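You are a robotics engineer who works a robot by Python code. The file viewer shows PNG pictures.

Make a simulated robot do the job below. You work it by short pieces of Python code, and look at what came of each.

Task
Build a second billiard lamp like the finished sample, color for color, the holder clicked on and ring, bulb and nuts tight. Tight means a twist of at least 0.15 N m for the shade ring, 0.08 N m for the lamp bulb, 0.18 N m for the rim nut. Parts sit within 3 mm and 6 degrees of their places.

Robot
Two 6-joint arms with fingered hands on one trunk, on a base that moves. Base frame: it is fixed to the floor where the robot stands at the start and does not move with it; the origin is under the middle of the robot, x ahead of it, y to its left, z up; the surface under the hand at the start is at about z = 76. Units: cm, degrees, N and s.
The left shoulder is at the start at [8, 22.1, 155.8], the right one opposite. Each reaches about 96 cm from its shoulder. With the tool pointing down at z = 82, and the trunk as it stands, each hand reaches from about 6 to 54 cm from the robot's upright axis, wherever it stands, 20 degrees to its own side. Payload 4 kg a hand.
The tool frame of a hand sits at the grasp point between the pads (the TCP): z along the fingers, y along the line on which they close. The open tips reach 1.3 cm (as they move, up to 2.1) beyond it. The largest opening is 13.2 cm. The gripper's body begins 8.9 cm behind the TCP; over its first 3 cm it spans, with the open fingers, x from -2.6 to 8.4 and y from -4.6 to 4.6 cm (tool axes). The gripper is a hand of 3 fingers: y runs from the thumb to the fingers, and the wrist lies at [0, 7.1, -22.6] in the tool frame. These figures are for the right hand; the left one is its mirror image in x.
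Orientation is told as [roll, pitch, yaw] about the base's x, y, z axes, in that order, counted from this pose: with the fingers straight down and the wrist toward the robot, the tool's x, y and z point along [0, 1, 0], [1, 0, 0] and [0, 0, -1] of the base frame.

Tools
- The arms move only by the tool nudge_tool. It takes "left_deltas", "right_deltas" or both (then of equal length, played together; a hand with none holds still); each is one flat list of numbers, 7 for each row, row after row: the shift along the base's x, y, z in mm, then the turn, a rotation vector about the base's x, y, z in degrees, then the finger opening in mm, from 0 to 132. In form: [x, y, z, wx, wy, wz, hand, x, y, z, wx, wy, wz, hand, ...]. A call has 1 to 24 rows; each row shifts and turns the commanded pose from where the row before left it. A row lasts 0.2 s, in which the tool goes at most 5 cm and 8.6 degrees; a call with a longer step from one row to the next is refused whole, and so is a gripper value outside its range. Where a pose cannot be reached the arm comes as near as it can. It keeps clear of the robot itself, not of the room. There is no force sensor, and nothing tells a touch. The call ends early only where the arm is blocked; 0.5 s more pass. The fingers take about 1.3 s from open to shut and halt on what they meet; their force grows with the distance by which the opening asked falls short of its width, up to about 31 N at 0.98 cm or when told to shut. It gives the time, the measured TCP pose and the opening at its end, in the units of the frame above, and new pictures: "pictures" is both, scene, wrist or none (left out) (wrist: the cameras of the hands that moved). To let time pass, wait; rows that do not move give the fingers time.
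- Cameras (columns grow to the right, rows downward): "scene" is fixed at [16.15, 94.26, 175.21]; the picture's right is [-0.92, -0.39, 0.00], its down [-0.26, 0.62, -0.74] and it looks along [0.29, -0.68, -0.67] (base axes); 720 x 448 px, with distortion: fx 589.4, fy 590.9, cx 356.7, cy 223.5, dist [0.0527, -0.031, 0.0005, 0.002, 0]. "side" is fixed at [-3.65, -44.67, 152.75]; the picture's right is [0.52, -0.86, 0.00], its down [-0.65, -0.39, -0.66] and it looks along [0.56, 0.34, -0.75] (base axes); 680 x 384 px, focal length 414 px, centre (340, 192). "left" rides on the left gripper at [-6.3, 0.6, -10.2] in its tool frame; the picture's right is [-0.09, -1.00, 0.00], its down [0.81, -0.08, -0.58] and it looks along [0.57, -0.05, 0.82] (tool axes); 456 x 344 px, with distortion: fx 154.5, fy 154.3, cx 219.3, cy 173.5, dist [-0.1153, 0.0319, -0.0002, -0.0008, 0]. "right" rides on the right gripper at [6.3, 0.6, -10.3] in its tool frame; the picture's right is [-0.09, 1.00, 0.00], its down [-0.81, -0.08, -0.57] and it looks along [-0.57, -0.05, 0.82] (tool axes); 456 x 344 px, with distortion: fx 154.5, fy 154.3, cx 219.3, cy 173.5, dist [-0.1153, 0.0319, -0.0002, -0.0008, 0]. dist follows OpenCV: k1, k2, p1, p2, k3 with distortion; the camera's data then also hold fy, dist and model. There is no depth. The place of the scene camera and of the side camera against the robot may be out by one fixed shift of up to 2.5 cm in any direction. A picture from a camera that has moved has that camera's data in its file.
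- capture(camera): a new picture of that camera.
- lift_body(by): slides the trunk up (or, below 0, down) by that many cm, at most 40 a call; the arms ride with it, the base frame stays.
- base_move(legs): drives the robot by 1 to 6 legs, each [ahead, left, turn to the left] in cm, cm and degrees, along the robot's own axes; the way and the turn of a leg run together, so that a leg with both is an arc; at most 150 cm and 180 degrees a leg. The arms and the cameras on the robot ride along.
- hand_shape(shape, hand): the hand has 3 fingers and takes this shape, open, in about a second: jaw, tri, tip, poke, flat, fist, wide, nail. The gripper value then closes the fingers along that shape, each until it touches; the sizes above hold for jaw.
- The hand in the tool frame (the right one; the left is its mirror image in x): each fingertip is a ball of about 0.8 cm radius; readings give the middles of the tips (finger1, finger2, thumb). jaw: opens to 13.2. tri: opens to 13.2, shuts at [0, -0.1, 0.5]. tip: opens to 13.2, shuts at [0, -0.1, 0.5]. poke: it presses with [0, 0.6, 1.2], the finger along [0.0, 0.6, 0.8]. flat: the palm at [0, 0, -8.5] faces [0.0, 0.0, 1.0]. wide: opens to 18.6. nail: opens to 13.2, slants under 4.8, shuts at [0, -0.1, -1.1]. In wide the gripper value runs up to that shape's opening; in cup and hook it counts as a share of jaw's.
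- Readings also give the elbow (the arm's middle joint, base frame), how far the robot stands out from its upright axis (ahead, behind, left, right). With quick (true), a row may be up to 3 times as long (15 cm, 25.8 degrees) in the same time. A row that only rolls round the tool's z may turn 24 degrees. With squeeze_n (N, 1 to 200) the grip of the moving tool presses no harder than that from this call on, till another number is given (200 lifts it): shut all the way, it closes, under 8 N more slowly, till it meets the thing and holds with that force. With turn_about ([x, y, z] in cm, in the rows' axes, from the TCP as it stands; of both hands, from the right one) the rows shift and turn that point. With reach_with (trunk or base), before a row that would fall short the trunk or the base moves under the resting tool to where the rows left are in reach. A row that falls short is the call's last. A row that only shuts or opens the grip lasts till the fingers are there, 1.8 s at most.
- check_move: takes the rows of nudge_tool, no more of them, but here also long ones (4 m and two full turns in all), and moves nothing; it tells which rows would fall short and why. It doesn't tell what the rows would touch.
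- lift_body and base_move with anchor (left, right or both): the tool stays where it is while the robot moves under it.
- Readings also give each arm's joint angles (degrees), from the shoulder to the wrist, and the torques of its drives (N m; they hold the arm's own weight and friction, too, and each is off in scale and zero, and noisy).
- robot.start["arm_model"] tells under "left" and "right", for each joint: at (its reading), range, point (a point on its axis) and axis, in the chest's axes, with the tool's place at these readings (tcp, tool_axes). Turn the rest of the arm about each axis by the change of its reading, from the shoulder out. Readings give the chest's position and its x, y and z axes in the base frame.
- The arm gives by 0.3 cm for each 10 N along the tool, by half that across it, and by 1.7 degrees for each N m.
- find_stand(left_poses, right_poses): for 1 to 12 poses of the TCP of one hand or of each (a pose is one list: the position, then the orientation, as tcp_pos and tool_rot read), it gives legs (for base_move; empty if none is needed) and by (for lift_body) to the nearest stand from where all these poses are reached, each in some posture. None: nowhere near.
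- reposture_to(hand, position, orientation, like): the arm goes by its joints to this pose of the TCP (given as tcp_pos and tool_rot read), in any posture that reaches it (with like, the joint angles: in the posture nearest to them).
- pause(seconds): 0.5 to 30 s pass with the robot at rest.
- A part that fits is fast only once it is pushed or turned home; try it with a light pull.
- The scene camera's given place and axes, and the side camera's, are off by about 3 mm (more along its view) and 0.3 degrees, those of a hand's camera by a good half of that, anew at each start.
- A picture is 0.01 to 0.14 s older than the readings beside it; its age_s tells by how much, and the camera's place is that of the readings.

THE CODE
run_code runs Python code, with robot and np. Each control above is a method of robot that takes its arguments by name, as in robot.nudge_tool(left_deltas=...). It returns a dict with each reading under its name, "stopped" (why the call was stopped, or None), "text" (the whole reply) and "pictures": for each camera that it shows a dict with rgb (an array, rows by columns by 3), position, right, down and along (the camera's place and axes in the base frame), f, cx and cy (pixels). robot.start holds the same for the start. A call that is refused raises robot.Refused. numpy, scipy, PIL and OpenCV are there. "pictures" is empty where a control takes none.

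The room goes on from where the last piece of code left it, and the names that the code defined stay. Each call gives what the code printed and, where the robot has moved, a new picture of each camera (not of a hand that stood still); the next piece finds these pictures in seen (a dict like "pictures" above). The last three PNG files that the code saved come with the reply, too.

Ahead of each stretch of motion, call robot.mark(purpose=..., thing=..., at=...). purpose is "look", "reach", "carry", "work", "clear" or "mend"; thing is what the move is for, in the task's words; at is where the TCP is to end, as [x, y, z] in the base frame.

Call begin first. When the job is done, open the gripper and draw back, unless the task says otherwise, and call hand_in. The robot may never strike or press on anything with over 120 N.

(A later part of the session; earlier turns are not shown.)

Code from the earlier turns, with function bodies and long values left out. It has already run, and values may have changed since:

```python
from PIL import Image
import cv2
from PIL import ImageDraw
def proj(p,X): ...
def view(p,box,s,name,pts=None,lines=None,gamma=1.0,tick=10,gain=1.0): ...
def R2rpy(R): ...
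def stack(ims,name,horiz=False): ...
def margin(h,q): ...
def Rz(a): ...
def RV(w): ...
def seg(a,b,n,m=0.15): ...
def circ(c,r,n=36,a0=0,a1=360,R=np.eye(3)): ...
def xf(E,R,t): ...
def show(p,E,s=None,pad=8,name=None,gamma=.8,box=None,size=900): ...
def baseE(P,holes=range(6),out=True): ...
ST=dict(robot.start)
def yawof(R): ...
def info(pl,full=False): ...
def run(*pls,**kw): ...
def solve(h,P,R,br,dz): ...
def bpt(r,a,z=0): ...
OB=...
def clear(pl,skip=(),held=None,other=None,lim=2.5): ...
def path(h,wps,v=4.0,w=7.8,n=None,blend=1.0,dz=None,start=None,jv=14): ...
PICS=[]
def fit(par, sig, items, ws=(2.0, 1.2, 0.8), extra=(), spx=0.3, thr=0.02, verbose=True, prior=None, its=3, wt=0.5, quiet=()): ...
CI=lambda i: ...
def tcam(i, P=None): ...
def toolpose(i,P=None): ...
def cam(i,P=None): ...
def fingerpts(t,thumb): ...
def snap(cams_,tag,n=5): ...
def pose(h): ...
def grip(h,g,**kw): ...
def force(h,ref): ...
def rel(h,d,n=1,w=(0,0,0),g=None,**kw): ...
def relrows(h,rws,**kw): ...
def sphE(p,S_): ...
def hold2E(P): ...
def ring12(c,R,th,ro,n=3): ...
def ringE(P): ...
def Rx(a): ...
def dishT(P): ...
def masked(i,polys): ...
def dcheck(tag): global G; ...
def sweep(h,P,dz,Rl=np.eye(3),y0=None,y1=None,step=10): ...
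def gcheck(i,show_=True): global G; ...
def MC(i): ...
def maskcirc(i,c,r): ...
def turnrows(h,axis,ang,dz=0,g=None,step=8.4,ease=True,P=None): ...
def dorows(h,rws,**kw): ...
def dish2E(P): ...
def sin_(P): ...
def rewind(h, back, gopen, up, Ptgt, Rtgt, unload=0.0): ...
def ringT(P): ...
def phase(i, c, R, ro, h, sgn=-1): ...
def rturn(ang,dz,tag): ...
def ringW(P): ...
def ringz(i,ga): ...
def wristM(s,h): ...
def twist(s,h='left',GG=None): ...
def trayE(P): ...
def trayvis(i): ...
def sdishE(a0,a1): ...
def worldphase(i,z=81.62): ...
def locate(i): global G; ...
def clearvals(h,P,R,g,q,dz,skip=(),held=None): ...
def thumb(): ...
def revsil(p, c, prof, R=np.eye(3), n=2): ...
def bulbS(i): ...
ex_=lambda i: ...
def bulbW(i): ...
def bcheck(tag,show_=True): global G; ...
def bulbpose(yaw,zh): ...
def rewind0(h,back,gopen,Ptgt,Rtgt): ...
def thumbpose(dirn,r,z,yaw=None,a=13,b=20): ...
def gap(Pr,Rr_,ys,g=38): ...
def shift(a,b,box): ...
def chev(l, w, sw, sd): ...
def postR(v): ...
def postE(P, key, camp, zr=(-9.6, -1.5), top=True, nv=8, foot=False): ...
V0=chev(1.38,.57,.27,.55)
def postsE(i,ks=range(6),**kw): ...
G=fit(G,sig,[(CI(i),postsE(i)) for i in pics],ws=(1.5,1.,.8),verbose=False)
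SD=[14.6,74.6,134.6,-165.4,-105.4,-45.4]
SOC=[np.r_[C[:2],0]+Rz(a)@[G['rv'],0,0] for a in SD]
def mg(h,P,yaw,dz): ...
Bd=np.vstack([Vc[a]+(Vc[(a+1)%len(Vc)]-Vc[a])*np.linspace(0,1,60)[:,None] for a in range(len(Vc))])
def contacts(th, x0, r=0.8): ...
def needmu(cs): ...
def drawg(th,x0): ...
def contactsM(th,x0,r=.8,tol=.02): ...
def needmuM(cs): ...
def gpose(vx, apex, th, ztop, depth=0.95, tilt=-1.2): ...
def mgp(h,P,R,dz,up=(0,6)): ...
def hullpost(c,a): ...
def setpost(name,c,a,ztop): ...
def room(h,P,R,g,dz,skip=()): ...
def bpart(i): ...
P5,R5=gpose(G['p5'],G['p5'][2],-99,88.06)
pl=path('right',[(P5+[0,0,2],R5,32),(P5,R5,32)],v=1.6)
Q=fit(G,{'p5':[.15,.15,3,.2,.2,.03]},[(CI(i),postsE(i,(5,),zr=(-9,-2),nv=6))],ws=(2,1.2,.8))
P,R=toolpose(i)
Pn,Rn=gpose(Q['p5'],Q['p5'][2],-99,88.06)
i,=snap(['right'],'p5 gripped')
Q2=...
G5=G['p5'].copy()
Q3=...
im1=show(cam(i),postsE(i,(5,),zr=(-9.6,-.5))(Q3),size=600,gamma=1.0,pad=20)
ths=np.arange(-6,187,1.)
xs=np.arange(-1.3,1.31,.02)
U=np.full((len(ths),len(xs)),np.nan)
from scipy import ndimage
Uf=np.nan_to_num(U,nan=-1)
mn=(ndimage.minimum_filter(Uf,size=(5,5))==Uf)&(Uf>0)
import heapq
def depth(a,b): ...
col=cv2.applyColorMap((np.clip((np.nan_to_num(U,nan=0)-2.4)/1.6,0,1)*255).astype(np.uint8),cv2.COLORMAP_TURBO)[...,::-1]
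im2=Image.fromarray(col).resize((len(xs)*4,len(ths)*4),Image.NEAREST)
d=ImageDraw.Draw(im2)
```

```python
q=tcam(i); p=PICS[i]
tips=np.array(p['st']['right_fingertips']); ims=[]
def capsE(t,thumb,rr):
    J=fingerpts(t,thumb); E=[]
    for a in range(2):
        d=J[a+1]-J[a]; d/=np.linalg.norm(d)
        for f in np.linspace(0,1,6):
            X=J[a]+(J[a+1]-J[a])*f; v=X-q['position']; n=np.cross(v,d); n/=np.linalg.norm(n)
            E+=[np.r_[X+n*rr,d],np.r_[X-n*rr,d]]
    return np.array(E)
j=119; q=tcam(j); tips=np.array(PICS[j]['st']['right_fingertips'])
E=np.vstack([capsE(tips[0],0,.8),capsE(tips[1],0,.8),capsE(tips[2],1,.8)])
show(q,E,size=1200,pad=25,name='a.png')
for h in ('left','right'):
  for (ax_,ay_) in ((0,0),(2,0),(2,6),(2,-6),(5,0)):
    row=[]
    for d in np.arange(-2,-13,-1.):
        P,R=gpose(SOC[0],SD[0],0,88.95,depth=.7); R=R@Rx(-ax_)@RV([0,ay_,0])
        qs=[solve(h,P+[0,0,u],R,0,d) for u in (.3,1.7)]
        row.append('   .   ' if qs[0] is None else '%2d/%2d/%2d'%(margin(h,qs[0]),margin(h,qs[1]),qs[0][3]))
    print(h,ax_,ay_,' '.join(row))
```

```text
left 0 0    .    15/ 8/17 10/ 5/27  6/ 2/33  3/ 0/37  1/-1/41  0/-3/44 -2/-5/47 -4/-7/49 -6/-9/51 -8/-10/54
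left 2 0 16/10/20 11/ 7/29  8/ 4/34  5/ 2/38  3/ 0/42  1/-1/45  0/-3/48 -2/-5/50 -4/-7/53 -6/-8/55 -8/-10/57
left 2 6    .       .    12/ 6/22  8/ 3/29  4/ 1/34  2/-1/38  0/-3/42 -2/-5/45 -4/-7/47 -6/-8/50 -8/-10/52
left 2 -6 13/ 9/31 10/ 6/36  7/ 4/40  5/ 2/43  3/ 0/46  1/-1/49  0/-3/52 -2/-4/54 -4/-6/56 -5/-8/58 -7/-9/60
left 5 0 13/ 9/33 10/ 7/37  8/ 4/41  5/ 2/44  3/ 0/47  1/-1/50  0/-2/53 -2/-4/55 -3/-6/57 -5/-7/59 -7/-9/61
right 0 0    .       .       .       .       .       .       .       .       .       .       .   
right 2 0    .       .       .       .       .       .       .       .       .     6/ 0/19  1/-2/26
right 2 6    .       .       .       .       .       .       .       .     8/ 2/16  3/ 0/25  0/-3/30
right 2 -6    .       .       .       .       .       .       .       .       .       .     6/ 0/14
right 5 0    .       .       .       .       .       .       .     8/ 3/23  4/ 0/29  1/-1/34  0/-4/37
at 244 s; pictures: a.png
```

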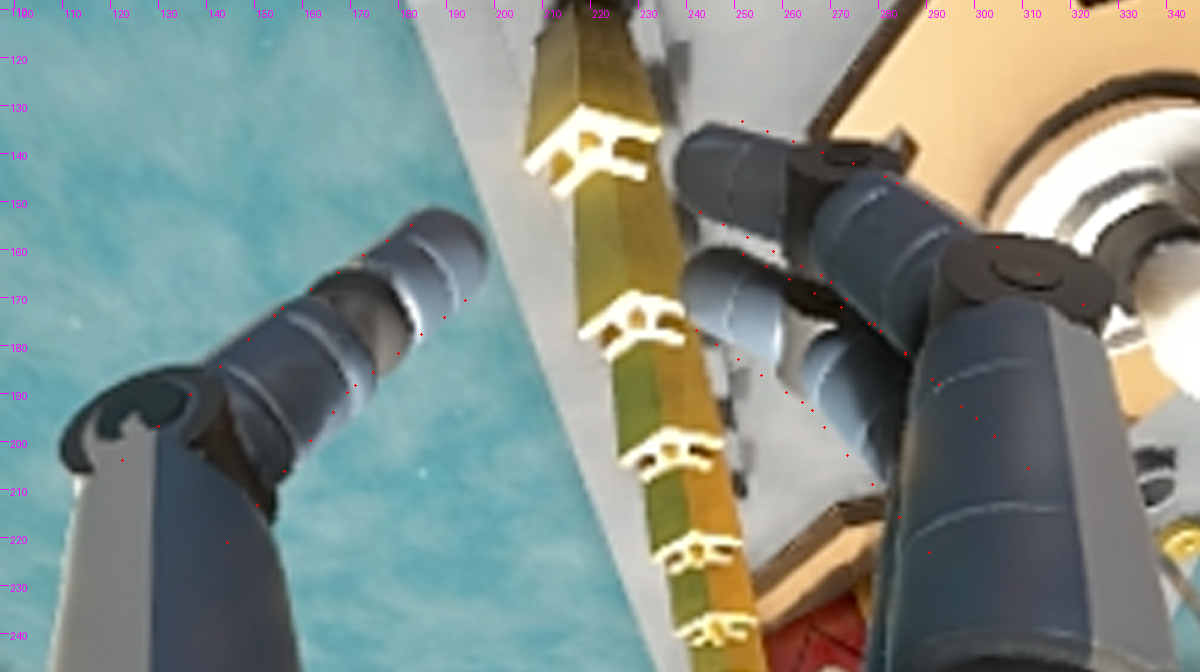

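```python
P,R=pose('right')
PA,RA=gpose(G['p5'],-108.9,0,88.06,depth=.75)
st=(P,R,np.array(ST['right_joint angles']),34)
pl=path('right',[(P+[0,0,3.5],R,34,'c',2),(P+[0,0,6],R,34),(PA+[0,0,6],RA,15,'h',None,[0,0,1]),(PA+[0,0,3.5],RA,15,'c',2)],v=3,start=st)
info(pl); clear(pl)
for k in range(0,len(pl['P']),5): print(pl['P'][k].round(1),R2rpy(pl['R'][k]).round(0),round(pl['G'][k]),pl['q'][k].round(0))
robot.mark(purpose='mend',thing='first post: let go and grip anew by its notch',at=[float(x) for x in PA])
relrows('right',[[0,0,0,0,0,0,20],[0,0,0,0,0,0,27],[0,0,0,0,0,0,34]])
print(ST['right_fingertips'])
run(pl)
i,=snap(['right'],'over p5 A'); locate(i)
Q=fit(G,{'p5':[.15,.15,3,.5,.5,.05],'p4':[.15,.15,3,.5,.5,.05]},[(CI(i),postsE(i,(4,5),zr=(-9,-1),nv=6))],ws=(2,1.2,.8))
show(cam(i),postsE(i,(4,5),zr=(-9.6,-.5))(Q),size=800,gamma=1.1,pad=20,name='a.png')
```

```text
right 40 rows; max step 22.1 mm 7.7 deg min margin 5 max dq 8 end q [ -4.  25.   0.  65.  37. -75. 108.] max tilt 23
  clear right {'Y1': (2.3, 'finger', 0), 'G2': (2.5, 'finger', 0), 'p4': (2.0, 'finger', 1), 'p4pin': (2.3, 'finger', 40), 'p5': (0.3, 'finger', 0), 'p5pin': (1.5, 'finger', 2)}
[ 63.6 -12.2  87.4] [ -0.  -1. 152.] 34 [ -15.   22.    0.   62.  -31.  -57. -126.]
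[ 62.9 -12.3  93.5] [ -1.  -4. 141.] 33 [ -15.   22.    0.   73.  -29.  -73. -123.]
[ 62.5 -12.5  94.2] [ -2.  -8. 103.] 30 [-14.  26.   0.  68. -32. -92. -90.]
[ 64.1 -12.3  94.5] [ -7. -14.  66.] 27 [ -13.   29.    0.   65.  -25. -104.  -54.]
[ 65.6 -11.8  94.4] [ -4. -22.  28.] 25 [ -11.   30.    0.   63.   -8. -109.  -16.]
[ 65.4 -11.7  94.4] [  4. -21. -13.] 22 [  -9.   30.    0.   63.   11. -109.   22.]
[ 64.  -12.1  94.3] [  6. -13. -52.] 19 [  -7.   28.    0.   65.   26. -102.   60.]
[ 63.2 -12.4  93.9] [  3.  -6. -89.] 16 [ -5.  26.   0.  68.  34. -88.  93.]
[ 63.3 -12.1  91.3] [   0.   -1. -109.] 15 [ -4.  25.   0.  65.  37. -75. 108.]
[[1.17, 2.5, 0.52], [-1.22, 2.39, 0.5], [-0.08, -2.58, 0.36]]
  right at [ 63.29 -12.34  91.48] [0.1, -1.3, -108.8] err [-0.01 -0.19  0.21] [-0.1 -0.1  0.1] w 1.51
pics [(124, 'right')]
n,med: 57:0.14
   p5 [ 6.3180e+01 -1.2540e+01 -1.0866e+02 -1.0000e-01 -3.0000e-02  8.8070e+01] +- [0.04 0.02 1.3  0.27 0.45 0.05]
   p4 [ 6.4690e+01 -8.1200e+00 -1.0848e+02 -3.0000e-02  1.3000e-01  8.8070e+01] +- [0.03 0.03 1.25 0.43 0.3  0.05]
at 255 s; pictures: scene, right, side, a.png
```

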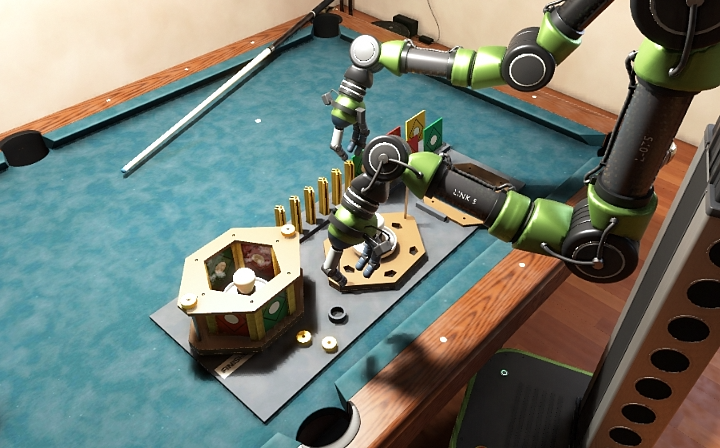

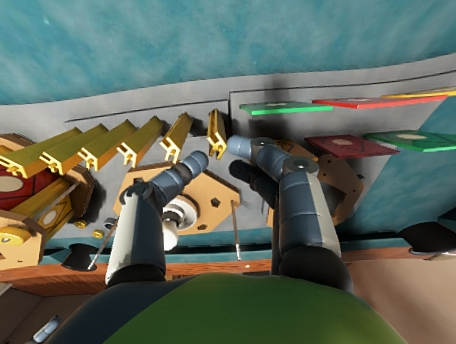

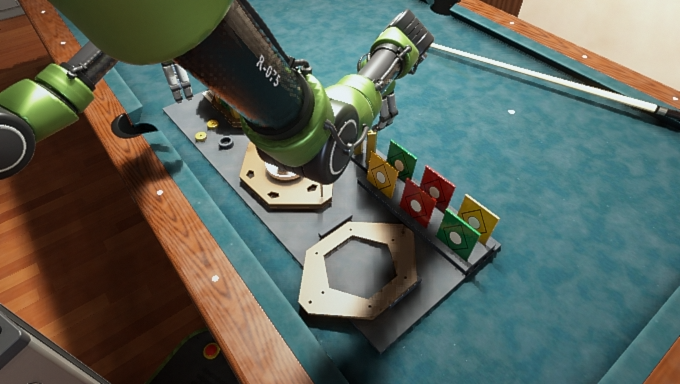

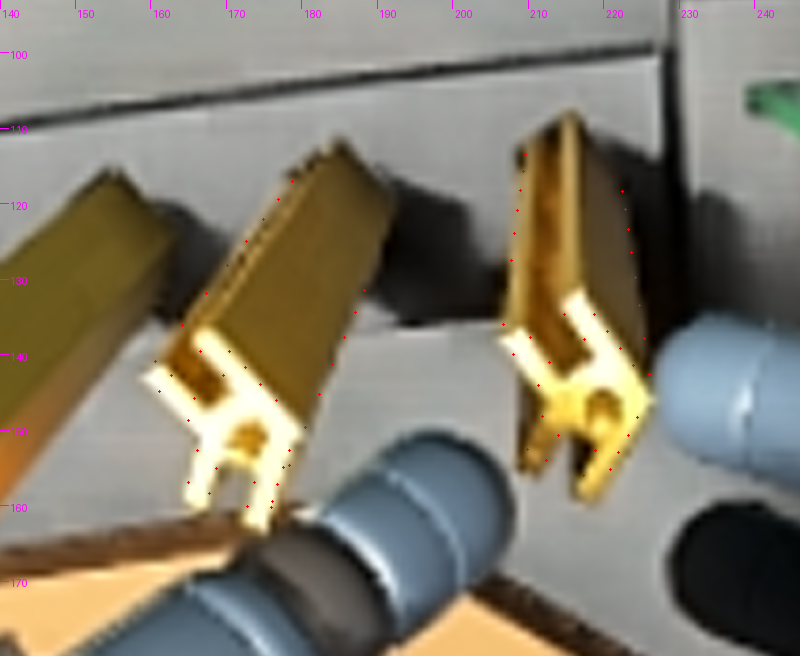

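```python
G['p5']=np.r_[Q['p5'][:2],-108.8,0,0,88.06]; G['p4'][:2]=Q['p4'][:2]
PA,RA=gpose(G['p5'],-108.8,0,88.06,depth=.75)
robot.mark(purpose='reach',thing='first post',at=[float(x) for x in PA])
pl=path('right',[(PA+[0,0,2],RA,15),(PA,RA,15)],v=1.4); clear(pl,skip=('p5','p5pin')); run(pl)
i,=snap(['right'],'at p5 A'); locate(i)
Q=fit(G,{'p5':[.15,.15,3,.2,.2,.03],'p4':[.15,.15,3,.5,.5,.05]},[(CI(i),postsE(i,(4,5),zr=(-9,-2),nv=6))],ws=(2,1.2,.8))
P,R=toolpose(i); Pn,Rn=gpose(Q['p5'],Q['p5'][2],0,88.06,depth=.75); print('to go',(Pn-P).round(2),yawof(Rn)-yawof(R))
show(cam(i),postsE(i,(4,5),zr=(-9.6,-.5))(Q),size=800,gamma=1.1,pad=30,name='a.png')
```

```text
clear right {'p4pin': (-0.0, 'finger', 5), 'p4': (0.2, 'finger', 5), 'G2': (1.1, 'finger', 5), 'Y1': (2.1, 'finger', 5)}
  right at [ 63.29 -12.25  87.7 ] [-0.2, -1.0, -108.8] err [ 0.01 -0.01 -0.07] [ 0.3  0.1 -0. ] w 1.51
pics [(125, 'right')]
n,med: 42:0.19
   p5 [ 6.3110e+01 -1.2500e+01 -1.0865e+02  1.0000e-02 -1.0000e-02  8.8070e+01] +- [0.04 0.02 1.14 0.16 0.19 0.03]
   p4 [ 6.4600e+01 -8.0900e+00 -1.0791e+02  1.1000e-01  2.0000e-02  8.8070e+01] +- [0.05 0.04 1.48 0.45 0.38 0.05]
to go [-0.04  0.02  0.1 ] 0.13088356336677975
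at 256 s; pictures: scene, right, side, a.png
```

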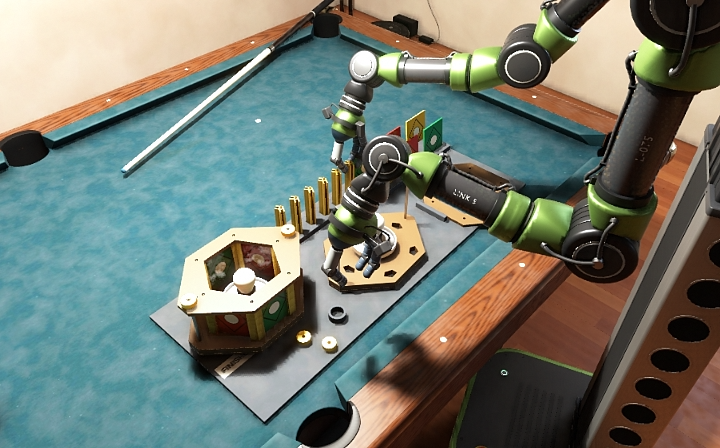

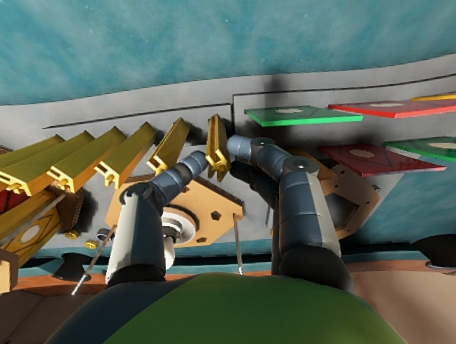

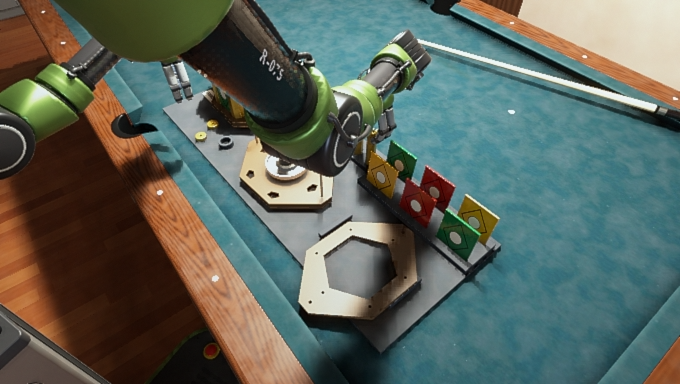

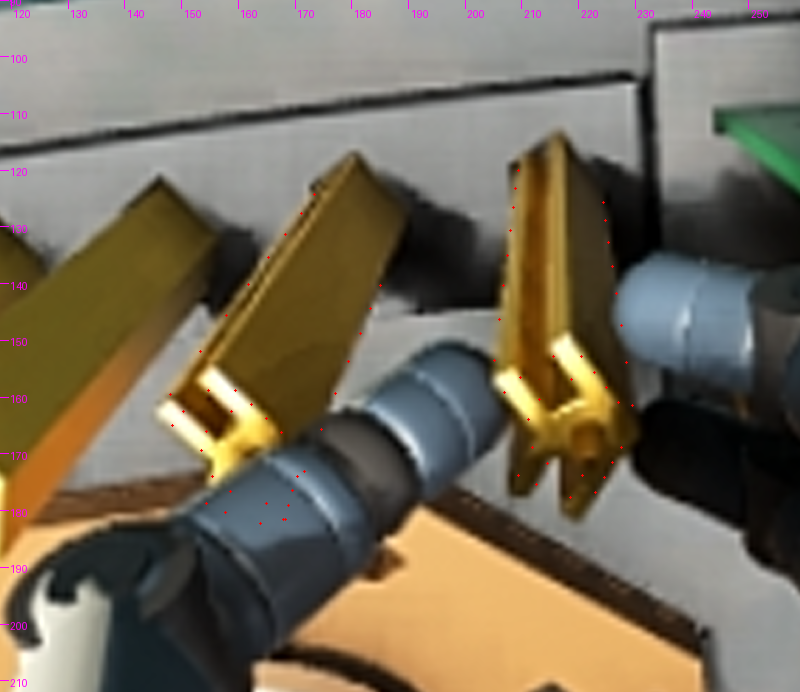

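```python
REFR=dict(ST)
grip('right',0,squeeze_n=7)
i,=snap(['right'],'p5 gripped A'); locate(i)
NM=lambda i:(lambda P:{**cam(i,P),'mask':np.zeros(PICS[i]['rgb'].shape[:2],bool)})
Q=fit(G,{'p5':[.15,.15,5,1,1,.03]},[(CI(i),postsE(i,(5,),zr=(-9,-2),nv=8))],ws=(2,1.2,.8))
show(cam(i),postsE(i,(5,),zr=(-9.6,-.5))(Q),size=800,gamma=1.0,pad=30,name='a.png')
```

```text
right width 0.52 tips [[1.24, 1.12, 0.54], [-1.21, 0.99, 0.61], [0.02, -1.27, 0.38]] tcp [63.31, -12.26, 87.68] [-0.2, -1.0, -108.7]
pics [(126, 'right')]
n,med: 19:0.11
   p5 [ 6.320e+01 -1.254e+01 -1.121e+02 -1.100e-01 -1.800e-01  8.806e+01] +- [0.05 0.02 1.4  0.33 0.78 0.03]
at 257 s; pictures: scene, right, side, a.png
```

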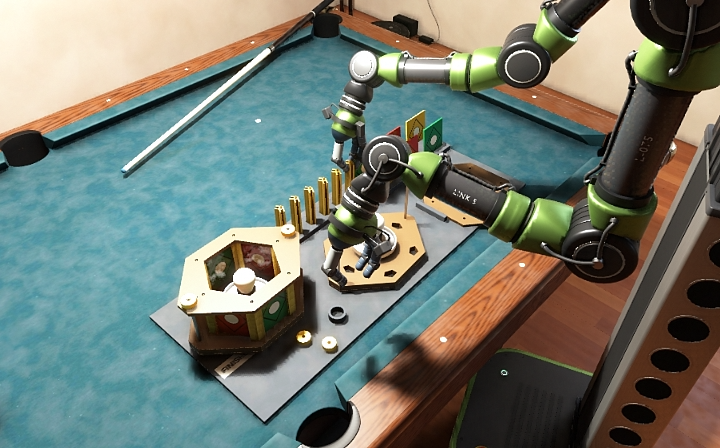

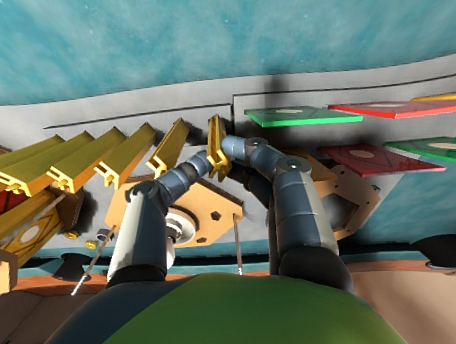

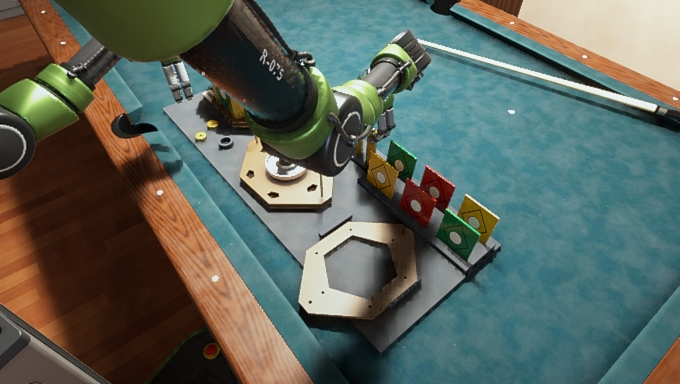

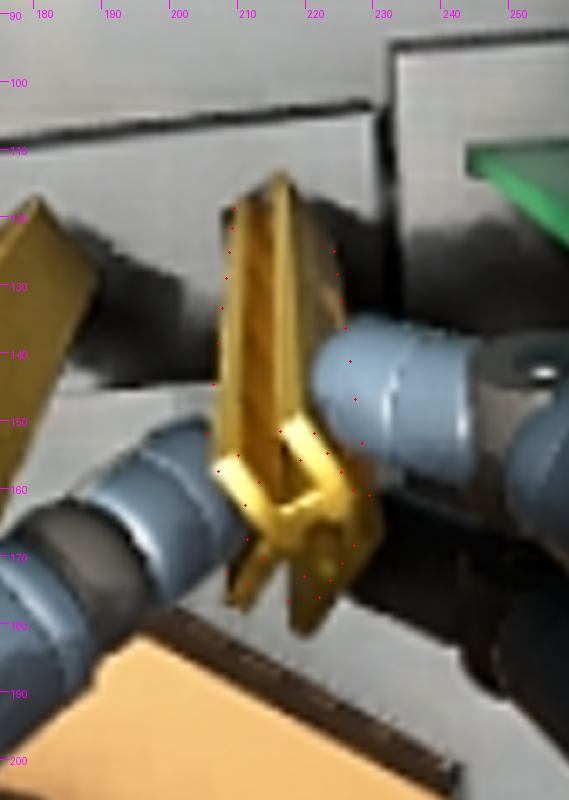

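```python
PL=11.2
def inhand(h,v):
    P,R=pose(h); return (R.T@(np.array([v[0],v[1],v[5]])-P),R.T@postR(v))
def postat(P,R,H):
    t=P+R@H[0]; Rp=R@H[1]; z=Rp[:,2]; rv=np.cross([0,0,1.],z); rv=np.degrees(rv/max(np.linalg.norm(rv),1e-9)*np.arcsin(np.linalg.norm(rv))); Ry_=RV(rv).T@Rp
    return np.array([t[0],t[1],np.degrees(np.arctan2(Ry_[1,0],Ry_[0,0])),rv[0],rv[1],t[2]])
def toolfor(H,c,a,zfoot):
    R=Rz(a)@H[1].T; return np.r_[c[:2],zfoot+PL]-R@H[0],R
def heldsph(H): return [np.r_[H[0]+H[1]@[-.25,0,-z],1.5] for z in np.arange(1.5,PL-1.4,1.35)]
v=G['p5'].copy(); v[:2]=[63.18,-12.53]; H=inhand('right',v); print(H[0].round(2))
P,R=pose('right'); s=4
Pt,Rt=toolfor(H,SOC[s],SD[s],81.6)
for k in ('p5','p5pin'): OB.pop(k,None)
pl=path('right',[(P+[0,0,1.6],R,0,'c',1.0),(P+[-.5,-.2,6],R,0,'c',2.5),(Pt+[0,0,1.6],Rt,0),(Pt,Rt,0,'c',1.5)],v=3); info(pl); clear(pl,held=heldsph(H))
robot.mark(purpose='carry',thing='first post to its socket',at=[float(x) for x in toolfor(H,SOC[s],SD[s],77.8)[0]])
run(pl)
i,j,k=snap(['right','scene','side'],'p5 over socket'); locate(i)
G['ph']=postat(*toolpose(i),H); print(G['ph'].round(2))
def heldE(i,key='ph',zr=(-PL+.2,-2),nv=10,top=True):
    cp=cam(i)['position']
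    def f(P):
        E=[postE(P,key,cp,zr=zr,nv=nv,top=top)]
        v=P[key]; V=chev(P['pl'],P['pw'],P['psw'],P['psd']); v0=G[key]; c=(cp-np.array([v0[0],v0[1],v0[5]]))@postR(v0); F=[]
        for a,b in ((0,1),(13,0),(1,2),(5,6),(8,9),(12,13),(6,7),(7,8)):
            e=V0[b]-V0[a]; n=np.array([e[1],-e[0],0])
            if n@(c-V0[a])/np.linalg.norm(n)>.5: F.append(seg(V[a]-[0,0,PL],V[b]-[0,0,PL],4 if np.linalg.norm(e)>.7 else 1,.2 if np.linalg.norm(e)>.7 else .5))
        if F: E.append(xf(np.vstack(F),postR(v),np.array([v[0],v[1],v[5]])))
        return np.vstack(E)
    return f
stack([show(cam(i),heldE(i)(G),size=700,gamma=1.0,pad=25),show(cam(j),heldE(j)(G),size=700,pad=15),show(cam(k),heldE(k)(G),size=700,pad=12)],'a.png',True)
```

```text
[ 0.01  0.32 -0.4 ]
right 13 rows; max step 27.3 mm 0.6 deg min margin 33 max dq 6 end q [-16.   2.   0.  97.  33. -79. 120.] max tilt 1
  clear right {'tray': (0.2, 'held', 0), 'Y1': (2.2, 'held', 6), 'G2': (1.5, 'finger', 0), 'prack': (0.7, 'held', 0), 'postrack': (-0.9, 'held', 0), 'p4': (0.6, 'finger', 0), 'p4pin': (0.3, 'finger', 0), 'rodR': (1.5, 'finger', 13)}
  right at [47.8  -4.95 92.39] [0.0, -1.4, -105.5] err [-0.04  0.05 -0.  ] [-0.4 -0.1 -0.1] w 0.5
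pics [(127, 'right'), (128, 'scene'), (129, 'side')]
[ 4.7690e+01 -5.2100e+00 -1.0563e+02 -3.3000e-01 -4.0000e-02  9.2830e+01]
at 261 s; pictures: scene, right, side, a.png
```

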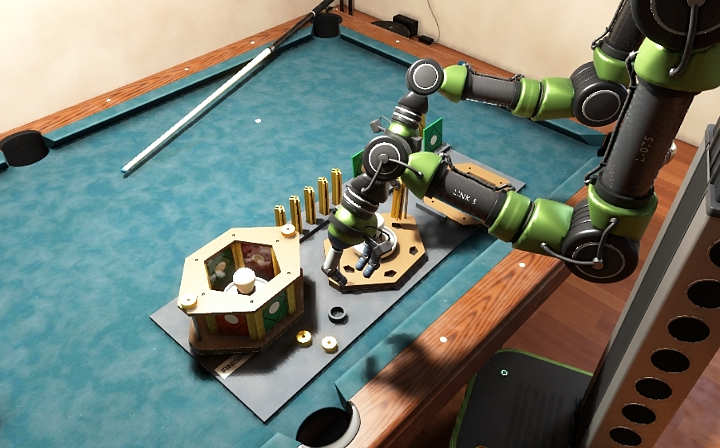

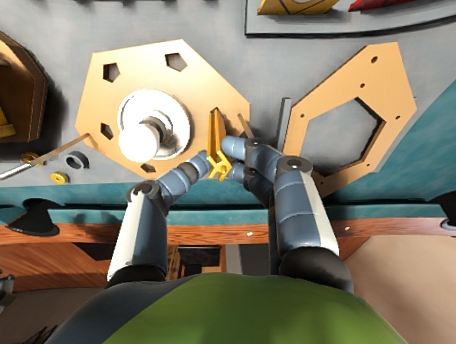

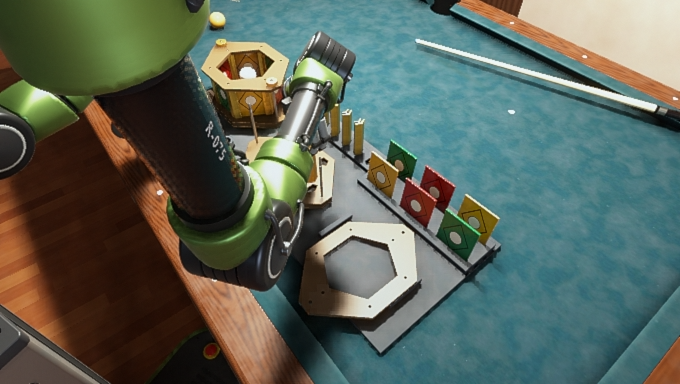

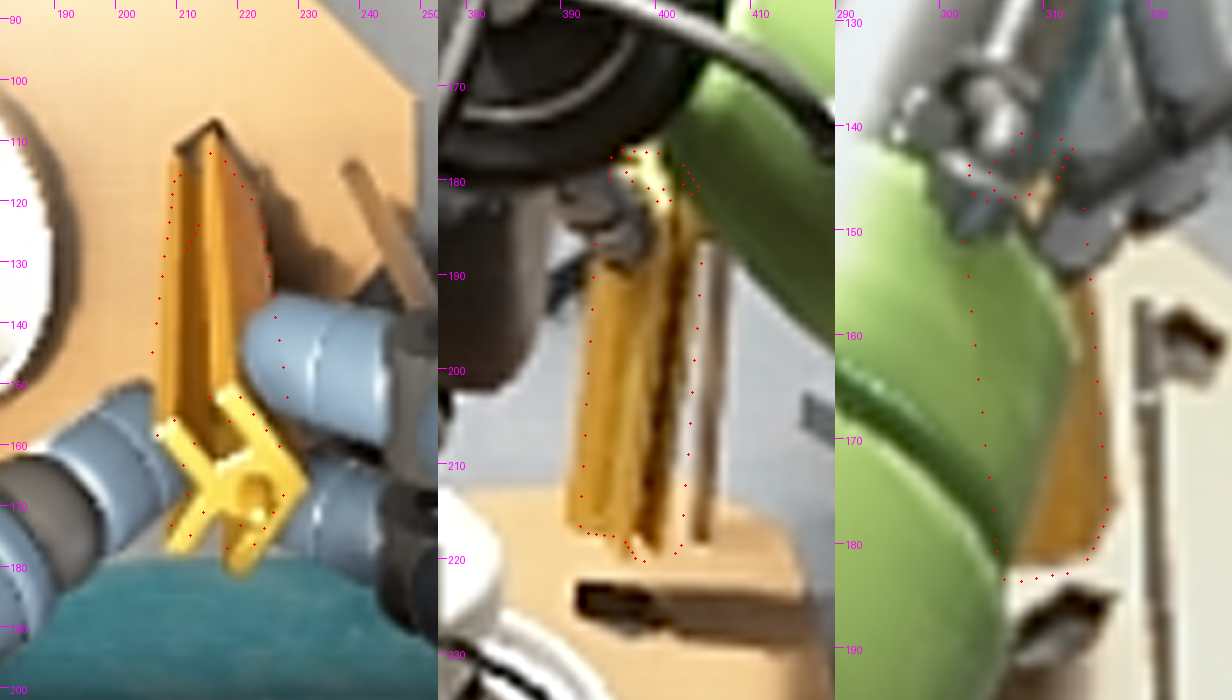

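```python
G['pL']=11.1
def heldE(i,key='ph',zr=(.2,9.0),nv=10,top=True):
    cp=cam(i)['position']
    def f(P):
        L=P['pL']; E=[postE(P,key,cp,zr=(-L+zr[0],-L+zr[1]),nv=nv,top=top)]
        v=P[key]; V=chev(P['pl'],P['pw'],P['psw'],P['psd']); v0=G[key]; c=(cp-np.array([v0[0],v0[1],v0[5]]))@postR(v0); F=[]
        for a,b in ((0,1),(13,0),(1,2),(5,6),(8,9),(12,13),(6,7),(7,8)):
            e=V0[b]-V0[a]; n=np.array([e[1],-e[0],0])
            if n@(c-V0[a])/np.linalg.norm(n)>.5: F.append(seg(V[a]-[0,0,L],V[b]-[0,0,L],4 if np.linalg.norm(e)>.7 else 1,.2 if np.linalg.norm(e)>.7 else .5))
        if F: E.append(xf(np.vstack(F),postR(v),np.array([v[0],v[1],v[5]])))
        return np.vstack(E)
    return f
def pmask(i,polys):
    m=np.zeros(PICS[i]['rgb'].shape[:2],np.uint8)
    for pl_ in polys: cv2.fillPoly(m,[np.array(pl_).round().astype(np.int32)],1)
    return lambda P:{**cam(i,P),'mask':m>0}
G['ph'][4]-=1.5
cs=pmask(k,[[(290,130),(330,130),(330,156),(314,156),(314,165),(308,184),(290,190)]])
def foot(v,L=None): return np.array([v[0],v[1],v[5]])+postR(v)@[0,0,-G['pL'] if L is None else -L]
for items in ([(CI(i),heldE(i))],[(CI(i),heldE(i)),(CI(j),heldE(j,zr=(.2,7),top=False)),(cs,heldE(k,zr=(.2,7),top=False))]):
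    Q=fit(G,dict(ph=[.1,.1,3,2,2,.08],pL=.15),items,ws=(1.5,1.2,.8)); print('foot',foot(Q['ph'],Q['pL']).round(2),'socket',SOC[s].round(2))
stack([show(cam(i),heldE(i)(Q),size=700,gamma=1.0,pad=12),show(cam(j),heldE(j)(Q),size=700,pad=8),show(cam(k),heldE(k)(Q),size=700,pad=8)],'a.png',True)
```

```text
n,med: 29:0.13
   ph [  47.62   -5.28 -106.09   -0.2    -2.54   92.84] +- [0.05 0.02 1.16 0.15 0.38 0.07]
   pL 11.102 +- [0.15]
foot [48.11 -5.32 81.75] socket [47.77 -5.3   0.  ]
n,med: 29:0.14 30:0.18 17:0.11
   ph [ 4.7610e+01 -5.2800e+00 -1.0654e+02 -7.0000e-02 -2.5800e+00  9.2830e+01] +- [0.04 0.02 0.95 0.14 0.28 0.06]
   pL 11.262 +- [0.07]
foot [48.12 -5.29 81.58] socket [47.77 -5.3   0.  ]
at 261 s; pictures: a.png
```

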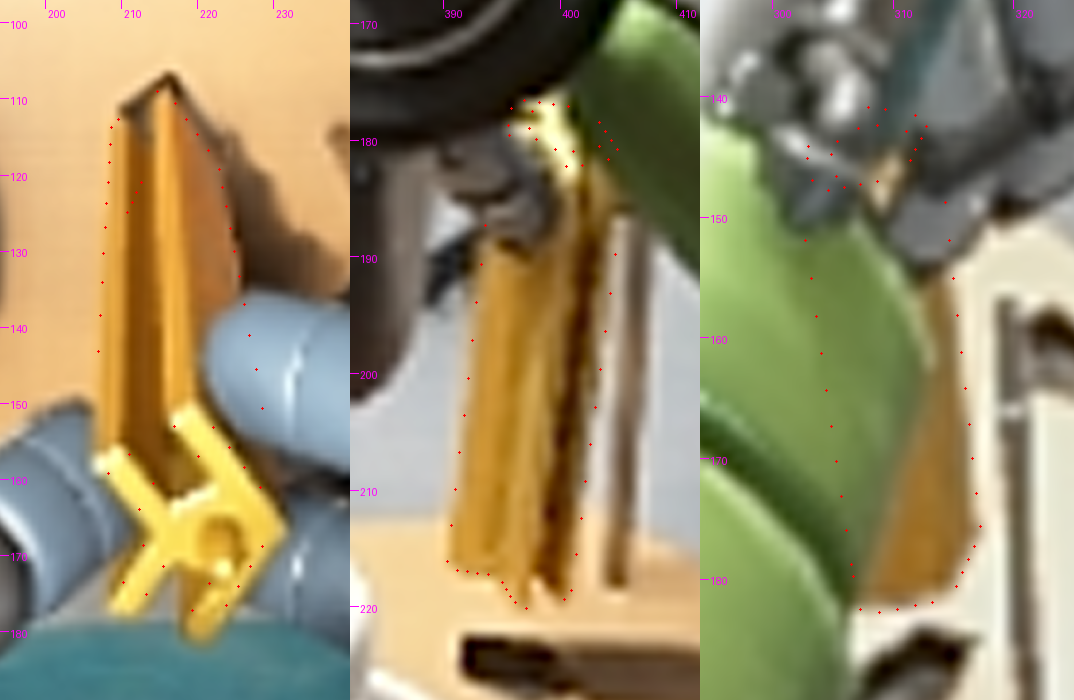

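```python
G['pL']=PL=11.22; G['ph']=Q['ph'].copy(); H=inhand('right',G['ph']); print(H[0].round(2))
def toolfor(H,c,a,zfoot,lean=0.):
    # lean: degrees about the socket's radial line, about the foot
    Rp=RV(Rz(a)@[lean,0,0])@Rz(a); R=Rp@H[1].T; return np.r_[c[:2],zfoot]+Rp@[0,0,PL]-R@H[0],R
rod=np.r_[bpt(12.7,180)[:2],91.3]
for ln in (-1.5,-1,-.5,0,.5,1,1.5):
    Pt,Rt=toolfor(H,SOC[s],SD[s],78.5,ln); print(ln,((rod-Pt)@Rt).round(2))
```

```text
[-0.05  0.4  -0.4 ]
-1.5 [-0.51  3.64 -1.84]
-1 [-0.39  3.64 -1.85]
-0.5 [-0.28  3.64 -1.86]
0 [-0.17  3.65 -1.86]
0.5 [-0.06  3.65 -1.87]
1 [ 0.05  3.65 -1.87]
1.5 [ 0.16  3.65 -1.87]
at 261 s; pictures: none, as the robot has not moved
```

```python
ln=.7; Pt,Rt=toolfor(H,SOC[s],SD[s],79.3,ln)
pl=path('right',[(Pt+[0,0,1.0],Rt,0,'c',.8),(Pt,Rt,0,'c',.6)],v=1); run(pl)
def postcheck(h,s,H,tag,extra=(),show_=True):
    global G
    ids=snap([h]+list(extra),tag); i=ids[0]; locate(i); G['ph']=postat(*toolpose(i),H); v0=G['ph'].copy()
    mc=masked(i,[proj(cam(i),circ(np.r_[G['bc'][:2],81.3],5.6,40)[:,:3])])
    G=fit(G,dict(ph=[.06,.06,2,1.5,1.5,.05]),[(CI(i),heldE(i))]+[(CI(j),heldE(j,zr=(.2,7),top=False)) for j in ids[1:]],ws=(1.5,1.2,.8))
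    f=foot(G['ph']); d=f-SOC[s]; u=Rz(SD[s]).T@d
    print('foot',f.round(2),'off (radial, tangential) %.2f %.2f'%(u[0],u[1]),'yaw off %.1f'%((G['ph'][2]-SD[s]+180)%360-180),'foot moved in hand',(f-foot(v0)).round(2))
    if show_:
        sk=baseE(G,holes=[int(round((SD[s]-G['bth'])/60))%6],out=False)
        stack([show(cam(j),np.vstack([heldE(j)(G),sk]),size=750,gamma=1.0,pad=9) for j in ids],'a.png',True)
    return inhand(h,G['ph']),i
H,i=postcheck('right',s,H,'p5 at socket',('scene',))
```

```text
right at [47.65 -4.88 90.16] [-1.9, -1.6, -104.1] err [-0.12  0.02  0.05] [ 0.4 -0.1  0.3] w 0.5
pics [(130, 'right'), (131, 'scene')]
n,med: 24:0.19 21:0.13
   ph [ 4.7560e+01 -5.1400e+00 -1.0628e+02 -8.4000e-01  2.0000e-02  9.0650e+01] +- [0.03 0.02 1.07 0.17 0.26 0.04]
foot [47.55 -5.3  79.43] off (radial, tangential) 0.06 -0.20 yaw off -0.9 foot moved in hand [-0.15 -0.11  0.03]
at 262 s; pictures: scene, right, side, a.png
```

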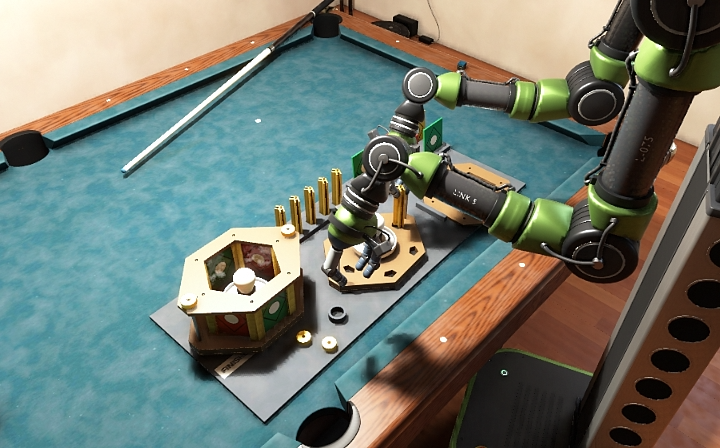

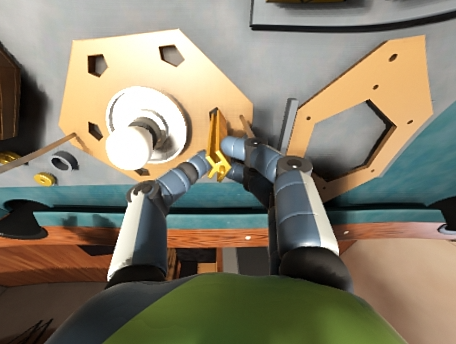

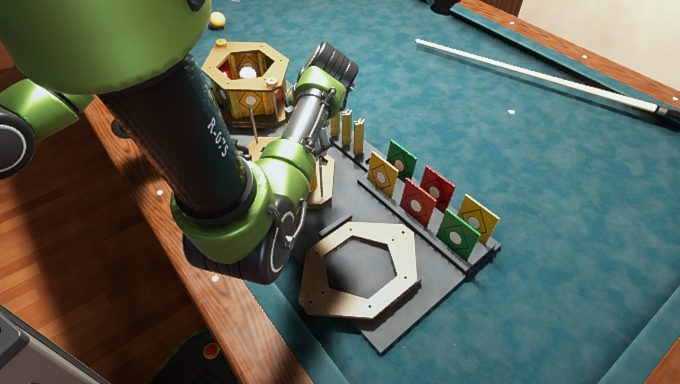

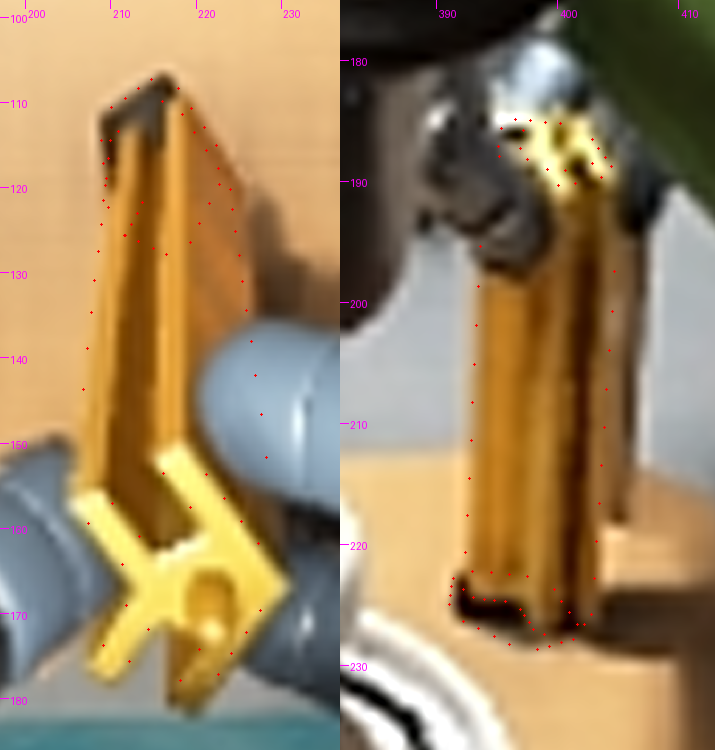

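```python
f=foot(G['ph']); d=np.r_[SOC[s][:2]-f[:2],79.2-f[2]]; print(d)
rel('right',d,2,w=(0,0,.8))
H,i=postcheck('right',s,H,'p5 at socket 2',('scene',))
```

```text
[ 0.21352733  0.00509208 -0.22645488]
pics [(132, 'right'), (133, 'scene')]
n,med: 26:0.21 28:0.09
   ph [  47.82   -5.14 -106.96   -1.4     0.31   90.53] +- [0.03 0.01 0.95 0.22 0.23 0.04]
foot [47.76 -5.42 79.32] off (radial, tangential) 0.12 0.02 yaw off -1.6 foot moved in hand [-0.06 -0.1   0.01]
at 263 s; pictures: scene, side, a.png
```

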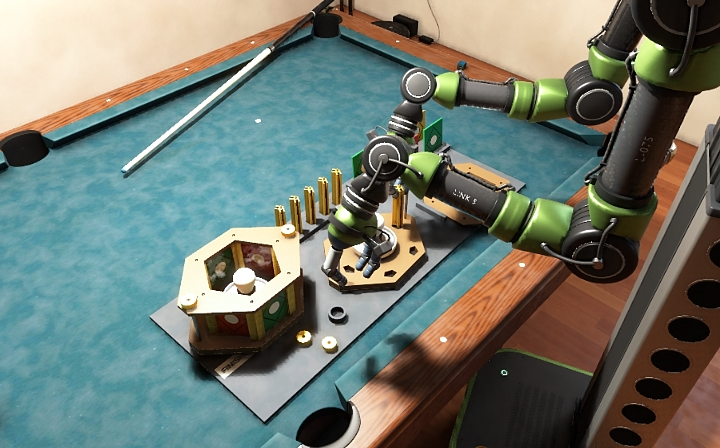

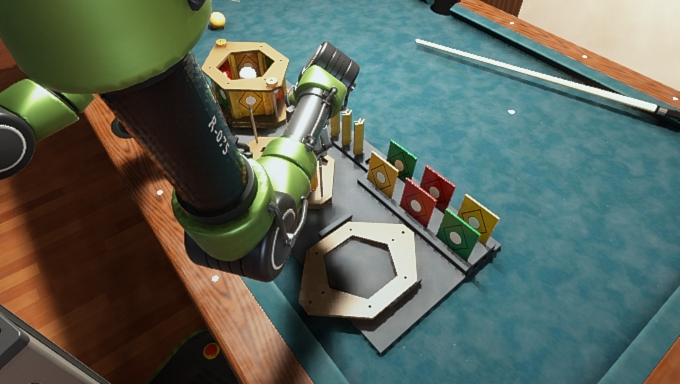

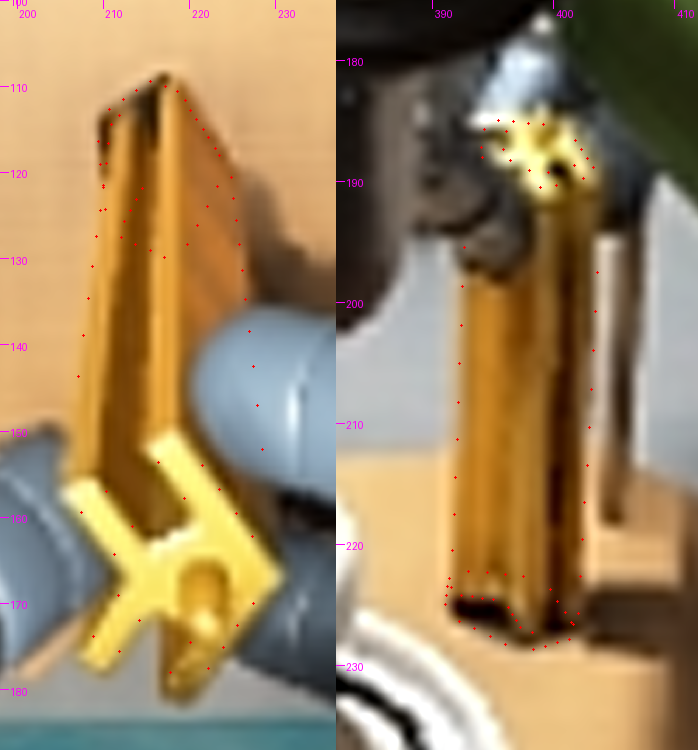

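```python
i2,=snap(['right'],'creep test')
for j in (126,127,130,132,i2): print(j,PICS[j]['st']['clock'],PICS[j].get('age_s'),PICS[j]['st']['right_fingertips'],PICS[j]['st']['right_width'])
stack([view(PICS[j],(198,102,238,186),7.5,None) for j in (126,127,130,132,i2)],'a.png',True)
```

```text
pics [(134, 'right')]
126 257.3 0.029 [[1.24, 1.12, 0.54], [-1.21, 0.99, 0.61], [0.02, -1.27, 0.38]] 0.52
127 260.6 0.022 [[1.24, 1.12, 0.54], [-1.21, 0.99, 0.61], [-0.04, -1.13, 0.37]] 0.5
130 262.2 0.044 [[1.24, 1.12, 0.54], [-1.23, 1.05, 0.45], [-0.03, -1.19, 0.36]] 0.5
132 263.0 0.047 [[1.24, 1.12, 0.54], [-1.23, 1.05, 0.45], [-0.03, -1.19, 0.36]] 0.51
134 263.0 0.047 [[1.24, 1.12, 0.54], [-1.23, 1.05, 0.45], [-0.03, -1.19, 0.36]] 0.51
at 263 s; pictures: a.png
```

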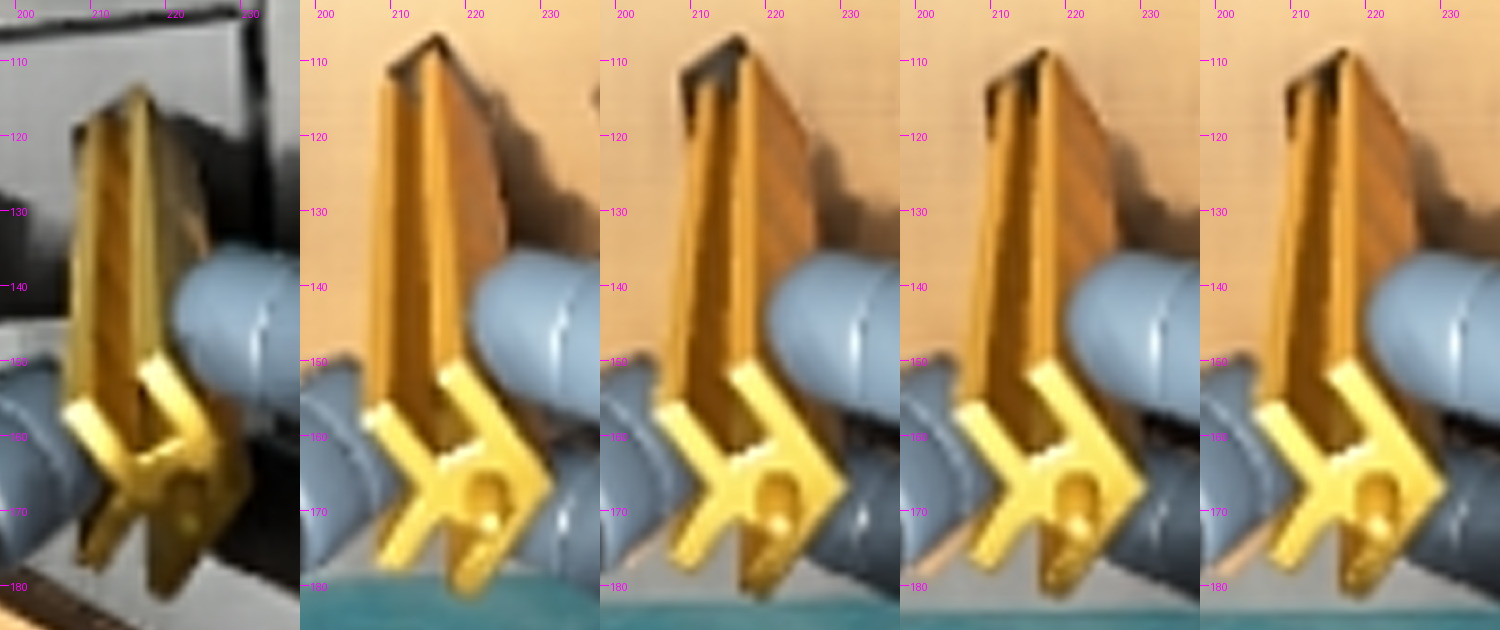

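```python
REFR=dict(ST); P0_=pose('right')[0]
relrows('right',[[.45,1.6,-.5,0,0,1.4,0],[0,0,-1,0,0,0,0],[0,0,-2.5,0,0,0,0],[0,0,-3,0,0,0,0],[0,0,-1.5,0,0,0,0]])
print((pose('right')[0]-P0_).round(2),force('right',REFR))
H,i=postcheck('right',s,H,'p5 entering',('scene',))
```

```text
[ 0.05  0.27 -0.51] F [-3.4  1.  14.2] M [ 0.1  -0.26 -0.11] dtq [ 0.85 -3.48 -5.42 -1.3   0.02 -0.29]
pics [(135, 'right'), (136, 'scene')]
n,med: 22:0.17 27:0.14
   ph [  47.92   -4.89 -106.21   -1.53    0.44   90.03] +- [0.04 0.03 0.93 0.21 0.27 0.04]
foot [47.83 -5.19 78.82] off (radial, tangential) -0.12 0.03 yaw off -0.8 foot moved in hand [-0.02 -0.02 -0.02]
at 264 s; pictures: scene, right, side, a.png
```

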